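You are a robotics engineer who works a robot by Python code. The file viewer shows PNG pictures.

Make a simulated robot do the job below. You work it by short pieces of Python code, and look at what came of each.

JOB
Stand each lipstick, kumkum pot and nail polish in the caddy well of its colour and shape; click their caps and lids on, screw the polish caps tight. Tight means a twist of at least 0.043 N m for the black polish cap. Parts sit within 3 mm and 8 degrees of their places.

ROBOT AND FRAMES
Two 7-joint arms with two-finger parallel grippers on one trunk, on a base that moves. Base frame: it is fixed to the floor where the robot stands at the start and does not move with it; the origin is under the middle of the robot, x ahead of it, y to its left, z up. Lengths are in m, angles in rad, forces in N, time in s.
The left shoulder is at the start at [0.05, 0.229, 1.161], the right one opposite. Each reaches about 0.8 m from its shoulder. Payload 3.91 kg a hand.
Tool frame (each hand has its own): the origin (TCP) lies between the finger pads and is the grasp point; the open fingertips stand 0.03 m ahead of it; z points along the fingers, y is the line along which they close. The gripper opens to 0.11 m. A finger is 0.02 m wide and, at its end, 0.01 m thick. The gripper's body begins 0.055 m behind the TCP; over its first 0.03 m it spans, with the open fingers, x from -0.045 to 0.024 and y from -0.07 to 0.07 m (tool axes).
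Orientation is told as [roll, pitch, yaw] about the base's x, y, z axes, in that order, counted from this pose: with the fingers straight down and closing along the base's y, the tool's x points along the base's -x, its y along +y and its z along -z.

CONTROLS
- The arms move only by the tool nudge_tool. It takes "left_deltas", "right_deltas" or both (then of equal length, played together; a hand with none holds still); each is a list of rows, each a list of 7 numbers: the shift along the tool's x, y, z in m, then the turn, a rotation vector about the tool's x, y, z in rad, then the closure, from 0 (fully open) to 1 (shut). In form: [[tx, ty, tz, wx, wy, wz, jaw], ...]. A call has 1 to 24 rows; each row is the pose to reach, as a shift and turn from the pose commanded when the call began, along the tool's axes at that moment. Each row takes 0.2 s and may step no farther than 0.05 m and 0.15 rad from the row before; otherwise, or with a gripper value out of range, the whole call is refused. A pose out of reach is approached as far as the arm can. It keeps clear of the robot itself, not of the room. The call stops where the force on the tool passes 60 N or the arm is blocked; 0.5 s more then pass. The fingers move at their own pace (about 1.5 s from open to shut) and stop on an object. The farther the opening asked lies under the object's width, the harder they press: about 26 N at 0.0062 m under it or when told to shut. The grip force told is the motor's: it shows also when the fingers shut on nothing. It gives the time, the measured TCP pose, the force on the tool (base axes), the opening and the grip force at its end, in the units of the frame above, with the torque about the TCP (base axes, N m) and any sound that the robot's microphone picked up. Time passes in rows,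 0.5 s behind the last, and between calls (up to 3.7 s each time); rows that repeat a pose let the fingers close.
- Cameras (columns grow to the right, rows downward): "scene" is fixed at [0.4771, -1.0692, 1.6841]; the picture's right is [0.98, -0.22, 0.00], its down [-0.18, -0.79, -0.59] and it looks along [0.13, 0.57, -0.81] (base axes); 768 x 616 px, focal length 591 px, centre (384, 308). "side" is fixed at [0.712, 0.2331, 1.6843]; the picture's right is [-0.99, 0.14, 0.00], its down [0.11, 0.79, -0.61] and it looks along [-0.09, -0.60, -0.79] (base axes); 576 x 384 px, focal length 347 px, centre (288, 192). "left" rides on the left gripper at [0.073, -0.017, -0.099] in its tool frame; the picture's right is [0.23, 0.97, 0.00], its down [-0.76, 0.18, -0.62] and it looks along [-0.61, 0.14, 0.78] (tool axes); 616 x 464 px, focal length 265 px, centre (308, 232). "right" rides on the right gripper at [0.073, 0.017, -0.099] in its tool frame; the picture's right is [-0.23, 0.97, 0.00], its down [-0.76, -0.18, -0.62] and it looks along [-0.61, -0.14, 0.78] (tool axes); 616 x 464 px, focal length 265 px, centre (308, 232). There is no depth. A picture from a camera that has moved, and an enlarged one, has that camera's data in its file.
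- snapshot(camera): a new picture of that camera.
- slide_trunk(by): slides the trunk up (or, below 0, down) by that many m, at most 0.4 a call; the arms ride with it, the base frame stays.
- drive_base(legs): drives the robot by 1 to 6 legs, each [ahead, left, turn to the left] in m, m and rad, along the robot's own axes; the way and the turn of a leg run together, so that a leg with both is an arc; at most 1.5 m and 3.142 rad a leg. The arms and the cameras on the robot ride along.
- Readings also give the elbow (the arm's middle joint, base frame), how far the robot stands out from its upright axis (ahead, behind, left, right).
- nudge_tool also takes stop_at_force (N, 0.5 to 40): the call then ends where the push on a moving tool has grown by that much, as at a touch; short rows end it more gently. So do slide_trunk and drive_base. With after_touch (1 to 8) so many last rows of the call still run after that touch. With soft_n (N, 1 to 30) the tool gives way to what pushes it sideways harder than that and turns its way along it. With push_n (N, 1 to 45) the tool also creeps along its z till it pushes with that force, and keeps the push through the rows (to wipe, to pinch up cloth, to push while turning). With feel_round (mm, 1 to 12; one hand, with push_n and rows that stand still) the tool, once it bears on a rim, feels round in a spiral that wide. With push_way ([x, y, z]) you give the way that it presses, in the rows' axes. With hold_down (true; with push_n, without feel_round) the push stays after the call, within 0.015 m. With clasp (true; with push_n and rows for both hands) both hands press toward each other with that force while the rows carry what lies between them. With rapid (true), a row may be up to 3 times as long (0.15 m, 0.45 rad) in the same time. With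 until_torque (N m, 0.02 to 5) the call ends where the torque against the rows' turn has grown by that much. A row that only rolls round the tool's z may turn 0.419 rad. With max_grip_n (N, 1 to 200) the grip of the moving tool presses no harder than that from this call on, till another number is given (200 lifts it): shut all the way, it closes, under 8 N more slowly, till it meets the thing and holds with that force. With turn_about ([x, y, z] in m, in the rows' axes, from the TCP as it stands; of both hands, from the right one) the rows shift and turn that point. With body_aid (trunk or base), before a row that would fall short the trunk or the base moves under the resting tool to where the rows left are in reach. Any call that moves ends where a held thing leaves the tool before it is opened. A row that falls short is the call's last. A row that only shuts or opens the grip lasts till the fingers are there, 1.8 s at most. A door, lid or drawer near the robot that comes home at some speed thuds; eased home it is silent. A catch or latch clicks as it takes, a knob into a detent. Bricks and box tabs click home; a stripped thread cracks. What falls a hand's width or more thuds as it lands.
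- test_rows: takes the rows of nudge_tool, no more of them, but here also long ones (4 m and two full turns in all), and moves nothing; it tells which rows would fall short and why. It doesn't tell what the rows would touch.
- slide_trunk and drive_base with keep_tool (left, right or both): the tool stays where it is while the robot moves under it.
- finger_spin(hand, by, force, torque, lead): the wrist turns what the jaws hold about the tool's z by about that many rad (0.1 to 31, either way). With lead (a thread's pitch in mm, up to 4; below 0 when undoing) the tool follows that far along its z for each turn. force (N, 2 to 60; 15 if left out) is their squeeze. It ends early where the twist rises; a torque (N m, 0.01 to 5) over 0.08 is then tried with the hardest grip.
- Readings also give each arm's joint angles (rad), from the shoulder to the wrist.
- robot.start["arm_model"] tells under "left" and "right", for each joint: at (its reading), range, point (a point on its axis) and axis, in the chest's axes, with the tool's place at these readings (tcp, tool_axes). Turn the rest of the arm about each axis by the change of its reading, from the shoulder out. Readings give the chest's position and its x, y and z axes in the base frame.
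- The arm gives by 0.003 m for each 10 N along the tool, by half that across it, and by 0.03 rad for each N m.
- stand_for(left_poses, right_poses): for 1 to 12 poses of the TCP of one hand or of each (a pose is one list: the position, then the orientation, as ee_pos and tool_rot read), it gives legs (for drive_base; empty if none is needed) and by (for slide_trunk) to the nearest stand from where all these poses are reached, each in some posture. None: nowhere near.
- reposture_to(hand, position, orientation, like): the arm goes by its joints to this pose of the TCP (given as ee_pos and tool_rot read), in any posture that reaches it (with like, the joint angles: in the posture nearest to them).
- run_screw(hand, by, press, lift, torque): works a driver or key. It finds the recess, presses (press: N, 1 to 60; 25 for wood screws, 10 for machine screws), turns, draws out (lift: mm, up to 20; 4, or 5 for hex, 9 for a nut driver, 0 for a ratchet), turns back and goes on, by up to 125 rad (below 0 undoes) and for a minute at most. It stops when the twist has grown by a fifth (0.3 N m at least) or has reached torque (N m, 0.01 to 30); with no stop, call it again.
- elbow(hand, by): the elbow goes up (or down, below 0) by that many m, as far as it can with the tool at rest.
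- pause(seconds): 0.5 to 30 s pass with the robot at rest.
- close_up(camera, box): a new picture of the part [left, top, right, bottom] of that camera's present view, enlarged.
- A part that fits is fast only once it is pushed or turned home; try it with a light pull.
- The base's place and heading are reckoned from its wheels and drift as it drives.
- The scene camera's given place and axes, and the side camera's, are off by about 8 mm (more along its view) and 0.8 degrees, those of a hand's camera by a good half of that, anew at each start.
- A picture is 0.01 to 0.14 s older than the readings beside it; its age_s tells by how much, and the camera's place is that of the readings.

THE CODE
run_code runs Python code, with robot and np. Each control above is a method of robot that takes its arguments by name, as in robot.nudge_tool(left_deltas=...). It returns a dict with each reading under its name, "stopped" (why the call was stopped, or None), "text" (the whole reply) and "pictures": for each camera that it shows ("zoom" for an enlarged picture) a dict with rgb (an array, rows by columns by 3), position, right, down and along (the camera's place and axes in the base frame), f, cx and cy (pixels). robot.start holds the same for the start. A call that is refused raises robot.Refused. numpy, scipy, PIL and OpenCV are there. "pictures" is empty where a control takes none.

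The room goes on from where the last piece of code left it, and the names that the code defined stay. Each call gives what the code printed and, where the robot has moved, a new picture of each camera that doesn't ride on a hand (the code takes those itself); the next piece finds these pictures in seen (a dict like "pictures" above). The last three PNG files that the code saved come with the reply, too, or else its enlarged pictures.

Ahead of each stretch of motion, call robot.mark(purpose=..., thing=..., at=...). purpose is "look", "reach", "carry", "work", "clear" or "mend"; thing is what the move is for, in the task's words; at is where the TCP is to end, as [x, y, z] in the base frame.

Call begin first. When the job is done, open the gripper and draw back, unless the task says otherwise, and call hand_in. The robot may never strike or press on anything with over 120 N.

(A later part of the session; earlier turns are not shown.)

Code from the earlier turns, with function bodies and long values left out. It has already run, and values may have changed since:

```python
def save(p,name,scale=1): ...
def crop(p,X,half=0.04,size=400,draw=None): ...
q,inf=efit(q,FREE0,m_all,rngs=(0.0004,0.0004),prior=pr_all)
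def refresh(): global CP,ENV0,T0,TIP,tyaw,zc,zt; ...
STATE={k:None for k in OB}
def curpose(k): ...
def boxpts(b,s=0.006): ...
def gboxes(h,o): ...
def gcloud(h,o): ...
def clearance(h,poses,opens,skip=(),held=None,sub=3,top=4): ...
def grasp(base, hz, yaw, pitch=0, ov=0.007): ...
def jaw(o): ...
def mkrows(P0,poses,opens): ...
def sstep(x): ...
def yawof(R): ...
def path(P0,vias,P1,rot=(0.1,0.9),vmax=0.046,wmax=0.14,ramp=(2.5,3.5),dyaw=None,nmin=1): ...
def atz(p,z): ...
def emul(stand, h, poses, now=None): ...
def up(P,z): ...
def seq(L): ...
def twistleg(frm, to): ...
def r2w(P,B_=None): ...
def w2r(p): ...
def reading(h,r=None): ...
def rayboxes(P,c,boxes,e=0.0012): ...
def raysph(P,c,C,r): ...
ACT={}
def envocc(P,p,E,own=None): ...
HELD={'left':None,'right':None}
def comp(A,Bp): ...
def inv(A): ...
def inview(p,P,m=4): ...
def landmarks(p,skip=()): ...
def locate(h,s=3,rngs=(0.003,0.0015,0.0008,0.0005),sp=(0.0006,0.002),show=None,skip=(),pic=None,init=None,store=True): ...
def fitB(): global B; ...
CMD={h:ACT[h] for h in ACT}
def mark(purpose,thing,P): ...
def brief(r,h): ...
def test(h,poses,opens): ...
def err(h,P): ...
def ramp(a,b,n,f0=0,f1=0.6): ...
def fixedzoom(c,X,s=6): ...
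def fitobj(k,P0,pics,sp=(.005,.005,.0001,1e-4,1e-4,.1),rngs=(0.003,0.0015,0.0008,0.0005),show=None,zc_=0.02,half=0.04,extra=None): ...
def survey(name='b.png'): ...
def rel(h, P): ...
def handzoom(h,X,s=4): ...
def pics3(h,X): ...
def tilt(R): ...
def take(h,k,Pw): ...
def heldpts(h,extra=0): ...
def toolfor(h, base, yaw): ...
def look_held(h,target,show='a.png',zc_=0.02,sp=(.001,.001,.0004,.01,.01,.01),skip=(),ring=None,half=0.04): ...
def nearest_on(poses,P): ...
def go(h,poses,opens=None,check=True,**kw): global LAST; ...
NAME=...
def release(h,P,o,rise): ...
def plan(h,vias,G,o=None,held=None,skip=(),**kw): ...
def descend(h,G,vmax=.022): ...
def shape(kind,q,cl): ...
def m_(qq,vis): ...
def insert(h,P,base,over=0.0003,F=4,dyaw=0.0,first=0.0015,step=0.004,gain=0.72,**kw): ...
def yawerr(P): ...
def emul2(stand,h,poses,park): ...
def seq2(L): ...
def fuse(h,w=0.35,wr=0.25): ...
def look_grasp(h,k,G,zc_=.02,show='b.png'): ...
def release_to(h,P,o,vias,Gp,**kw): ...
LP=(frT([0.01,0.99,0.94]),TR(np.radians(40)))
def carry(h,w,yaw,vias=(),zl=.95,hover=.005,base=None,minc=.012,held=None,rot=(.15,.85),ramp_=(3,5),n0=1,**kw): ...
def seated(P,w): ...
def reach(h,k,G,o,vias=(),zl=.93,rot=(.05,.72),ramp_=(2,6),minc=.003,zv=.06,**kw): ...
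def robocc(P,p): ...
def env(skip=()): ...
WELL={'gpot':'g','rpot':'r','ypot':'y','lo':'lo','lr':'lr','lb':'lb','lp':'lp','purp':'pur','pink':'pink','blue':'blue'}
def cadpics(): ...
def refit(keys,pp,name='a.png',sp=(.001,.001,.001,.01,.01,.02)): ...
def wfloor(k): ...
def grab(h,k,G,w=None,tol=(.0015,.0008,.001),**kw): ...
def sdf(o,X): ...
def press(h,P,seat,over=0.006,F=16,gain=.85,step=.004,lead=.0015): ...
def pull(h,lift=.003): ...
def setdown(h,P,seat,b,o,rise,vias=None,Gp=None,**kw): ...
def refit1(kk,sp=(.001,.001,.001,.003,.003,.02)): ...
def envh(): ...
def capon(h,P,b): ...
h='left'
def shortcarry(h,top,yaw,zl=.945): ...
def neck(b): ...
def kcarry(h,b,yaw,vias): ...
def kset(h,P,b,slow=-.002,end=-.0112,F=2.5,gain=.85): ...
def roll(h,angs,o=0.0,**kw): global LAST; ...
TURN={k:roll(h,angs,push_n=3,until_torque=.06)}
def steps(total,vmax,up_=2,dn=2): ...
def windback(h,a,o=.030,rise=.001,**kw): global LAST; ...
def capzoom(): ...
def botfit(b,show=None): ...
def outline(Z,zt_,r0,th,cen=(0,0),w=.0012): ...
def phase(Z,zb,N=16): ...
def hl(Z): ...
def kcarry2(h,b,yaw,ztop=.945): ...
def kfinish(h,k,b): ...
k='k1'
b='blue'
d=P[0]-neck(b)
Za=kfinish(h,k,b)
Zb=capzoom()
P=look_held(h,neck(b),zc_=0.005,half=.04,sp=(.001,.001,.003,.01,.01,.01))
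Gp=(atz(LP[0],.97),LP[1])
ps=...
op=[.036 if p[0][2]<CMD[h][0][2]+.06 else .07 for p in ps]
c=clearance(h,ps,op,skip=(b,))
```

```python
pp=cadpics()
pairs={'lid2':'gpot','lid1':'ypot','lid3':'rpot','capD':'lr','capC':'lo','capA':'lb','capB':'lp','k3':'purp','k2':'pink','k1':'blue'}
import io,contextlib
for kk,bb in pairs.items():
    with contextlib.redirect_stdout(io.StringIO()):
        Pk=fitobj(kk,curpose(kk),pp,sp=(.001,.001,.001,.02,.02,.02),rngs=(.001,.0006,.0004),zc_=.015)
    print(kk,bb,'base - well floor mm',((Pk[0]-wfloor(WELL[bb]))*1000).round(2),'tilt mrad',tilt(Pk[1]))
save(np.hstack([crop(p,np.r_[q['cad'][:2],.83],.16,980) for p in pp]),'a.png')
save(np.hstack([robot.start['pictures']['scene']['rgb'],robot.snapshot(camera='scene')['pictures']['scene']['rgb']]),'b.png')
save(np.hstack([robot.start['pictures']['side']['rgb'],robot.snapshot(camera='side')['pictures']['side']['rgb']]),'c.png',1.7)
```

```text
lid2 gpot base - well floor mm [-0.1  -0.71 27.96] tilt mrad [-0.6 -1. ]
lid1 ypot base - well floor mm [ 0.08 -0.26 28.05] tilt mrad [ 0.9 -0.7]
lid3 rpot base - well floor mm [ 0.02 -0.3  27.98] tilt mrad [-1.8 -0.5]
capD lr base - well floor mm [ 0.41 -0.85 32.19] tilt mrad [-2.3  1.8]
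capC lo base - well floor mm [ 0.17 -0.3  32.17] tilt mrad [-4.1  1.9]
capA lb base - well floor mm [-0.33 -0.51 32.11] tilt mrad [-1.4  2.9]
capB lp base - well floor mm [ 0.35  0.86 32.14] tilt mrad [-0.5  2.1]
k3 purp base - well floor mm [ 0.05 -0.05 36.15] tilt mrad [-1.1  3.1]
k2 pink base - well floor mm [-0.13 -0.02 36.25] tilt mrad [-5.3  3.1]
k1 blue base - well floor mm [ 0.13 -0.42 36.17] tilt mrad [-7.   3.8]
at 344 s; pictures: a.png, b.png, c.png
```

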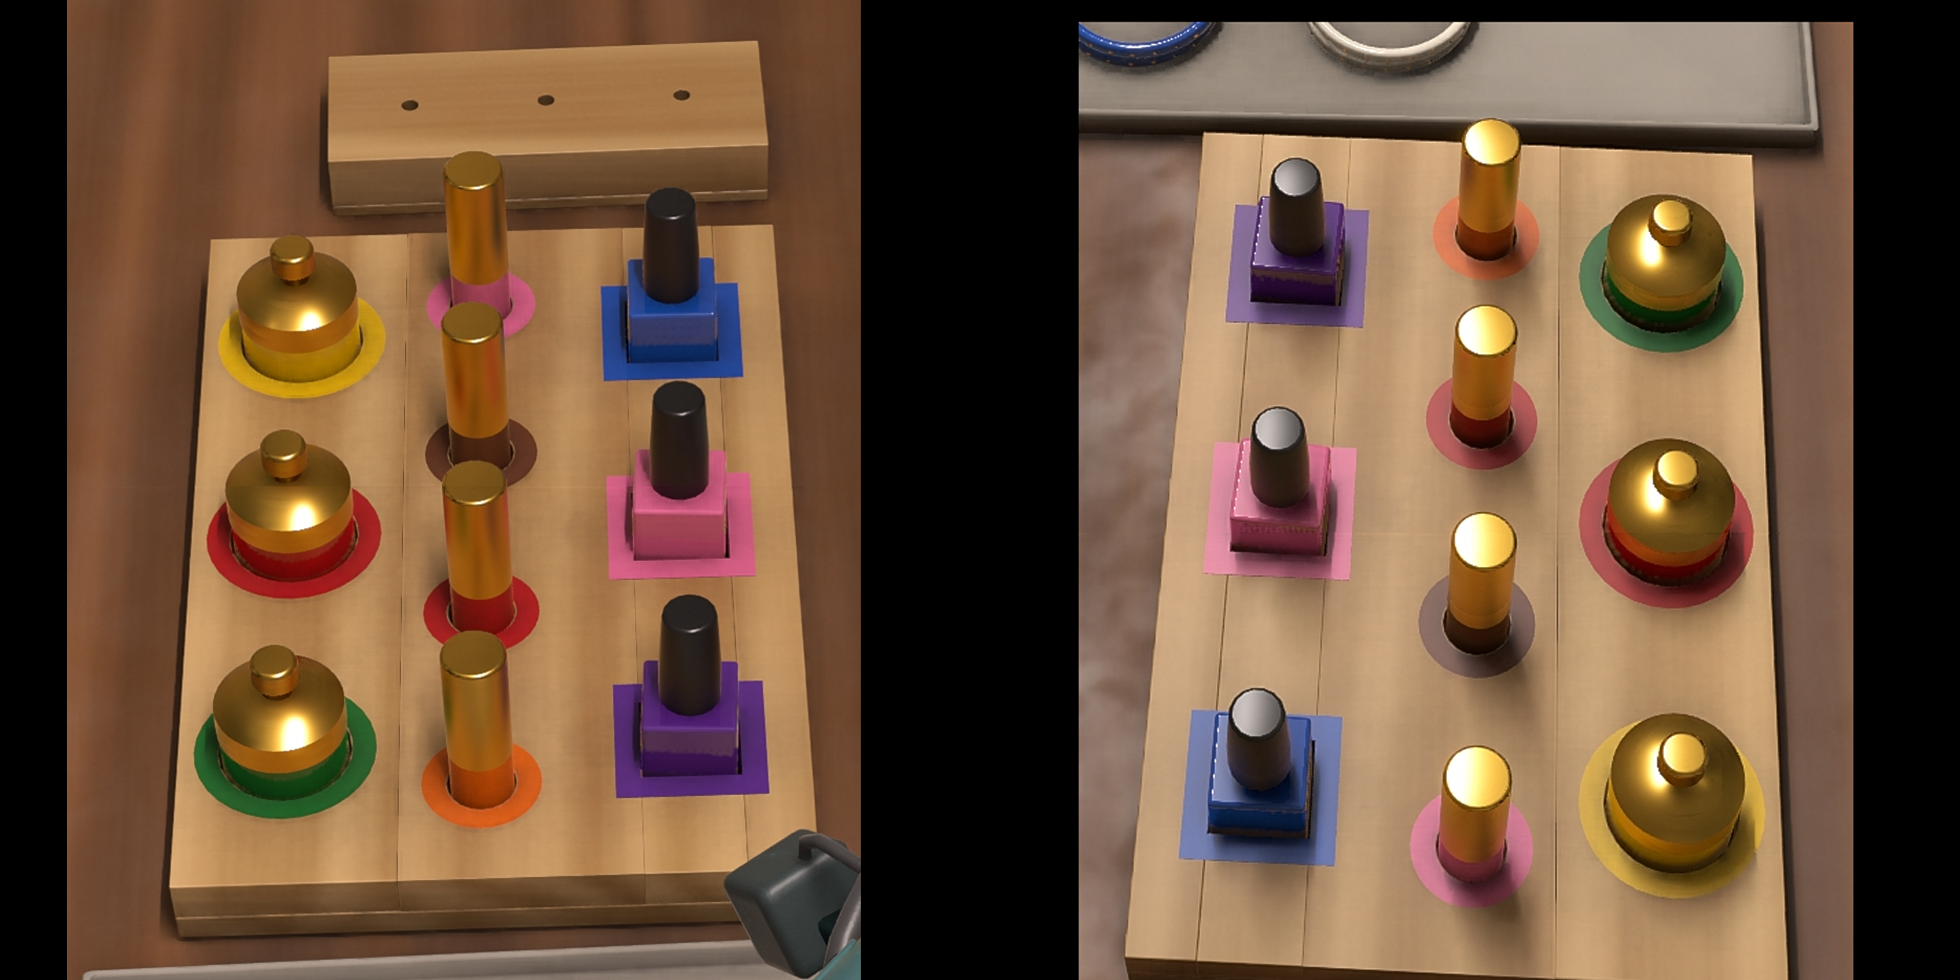

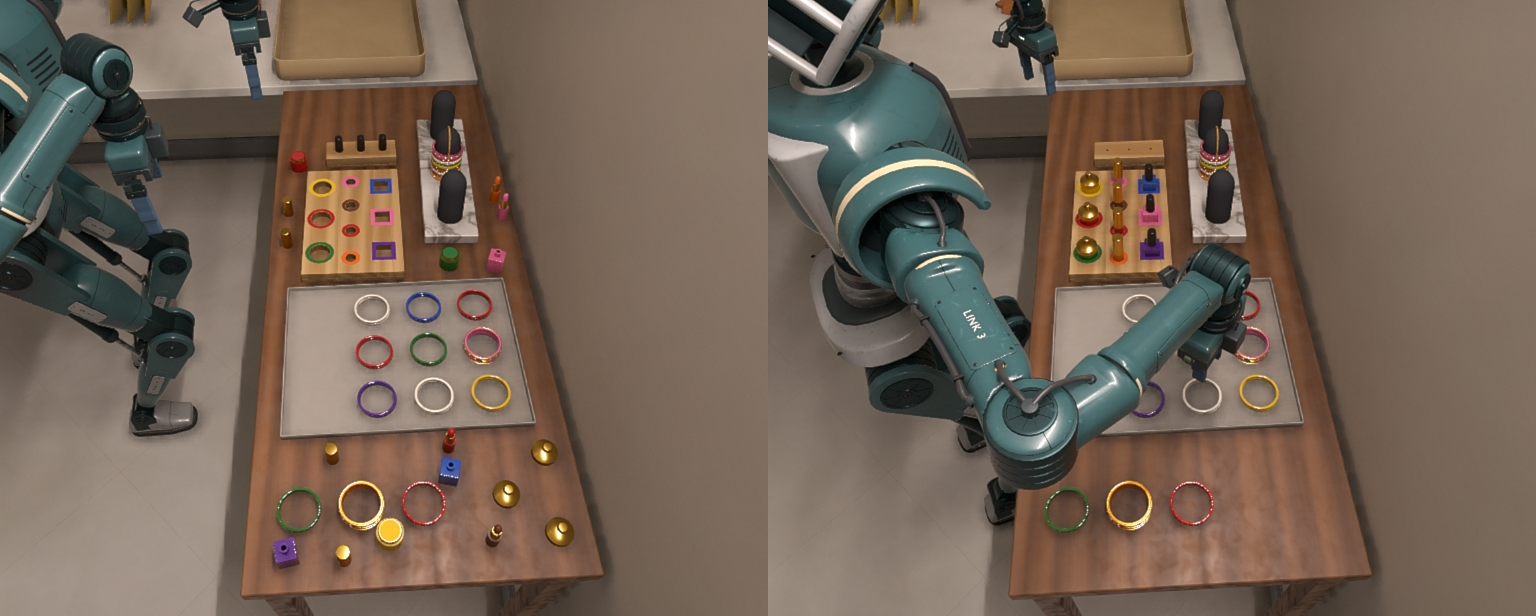

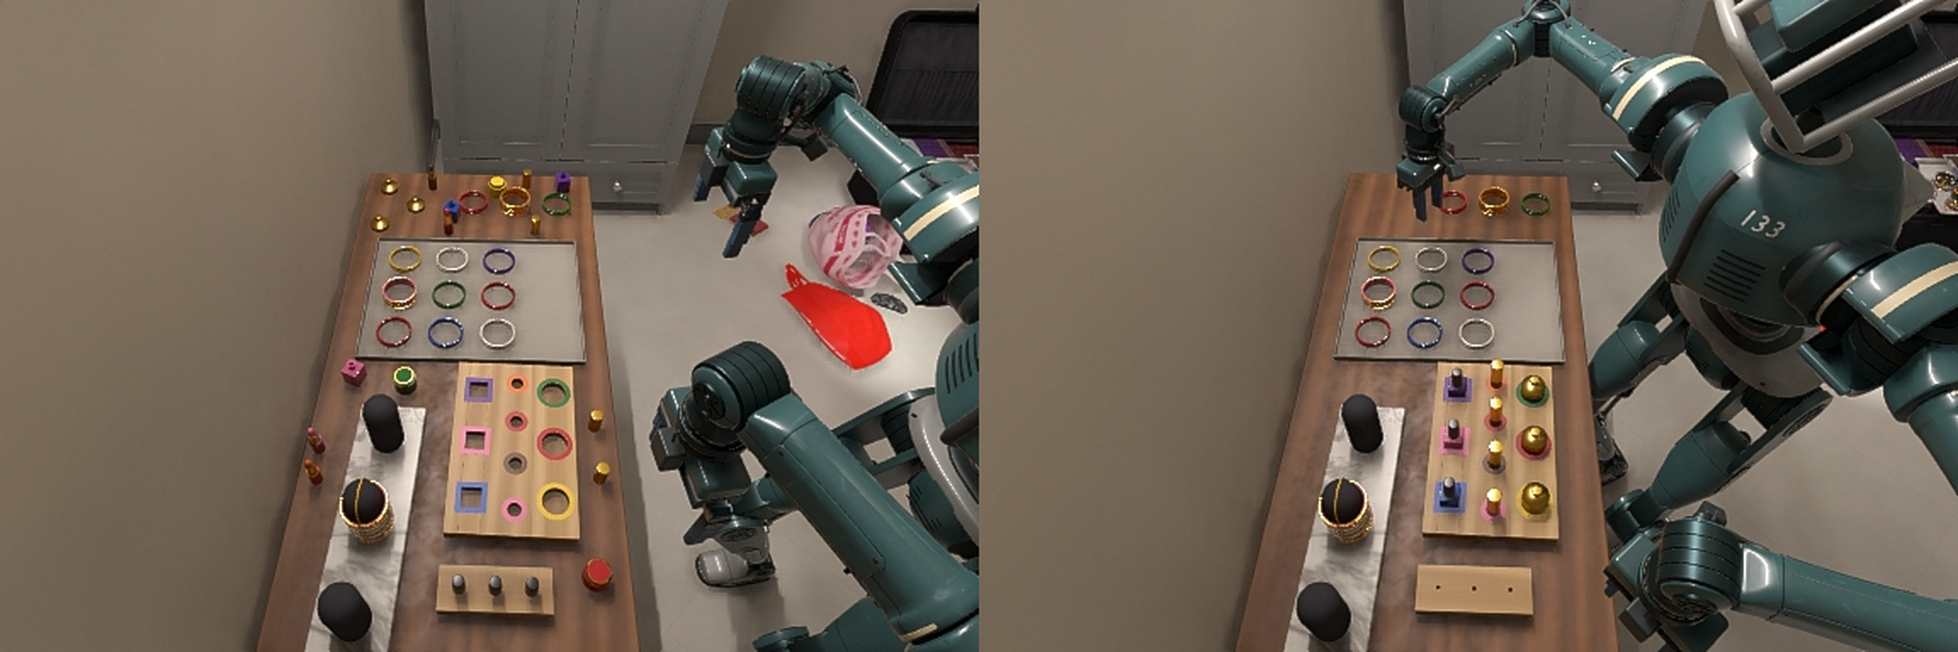

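Request:
hand_in()

```text
Handed in.
```

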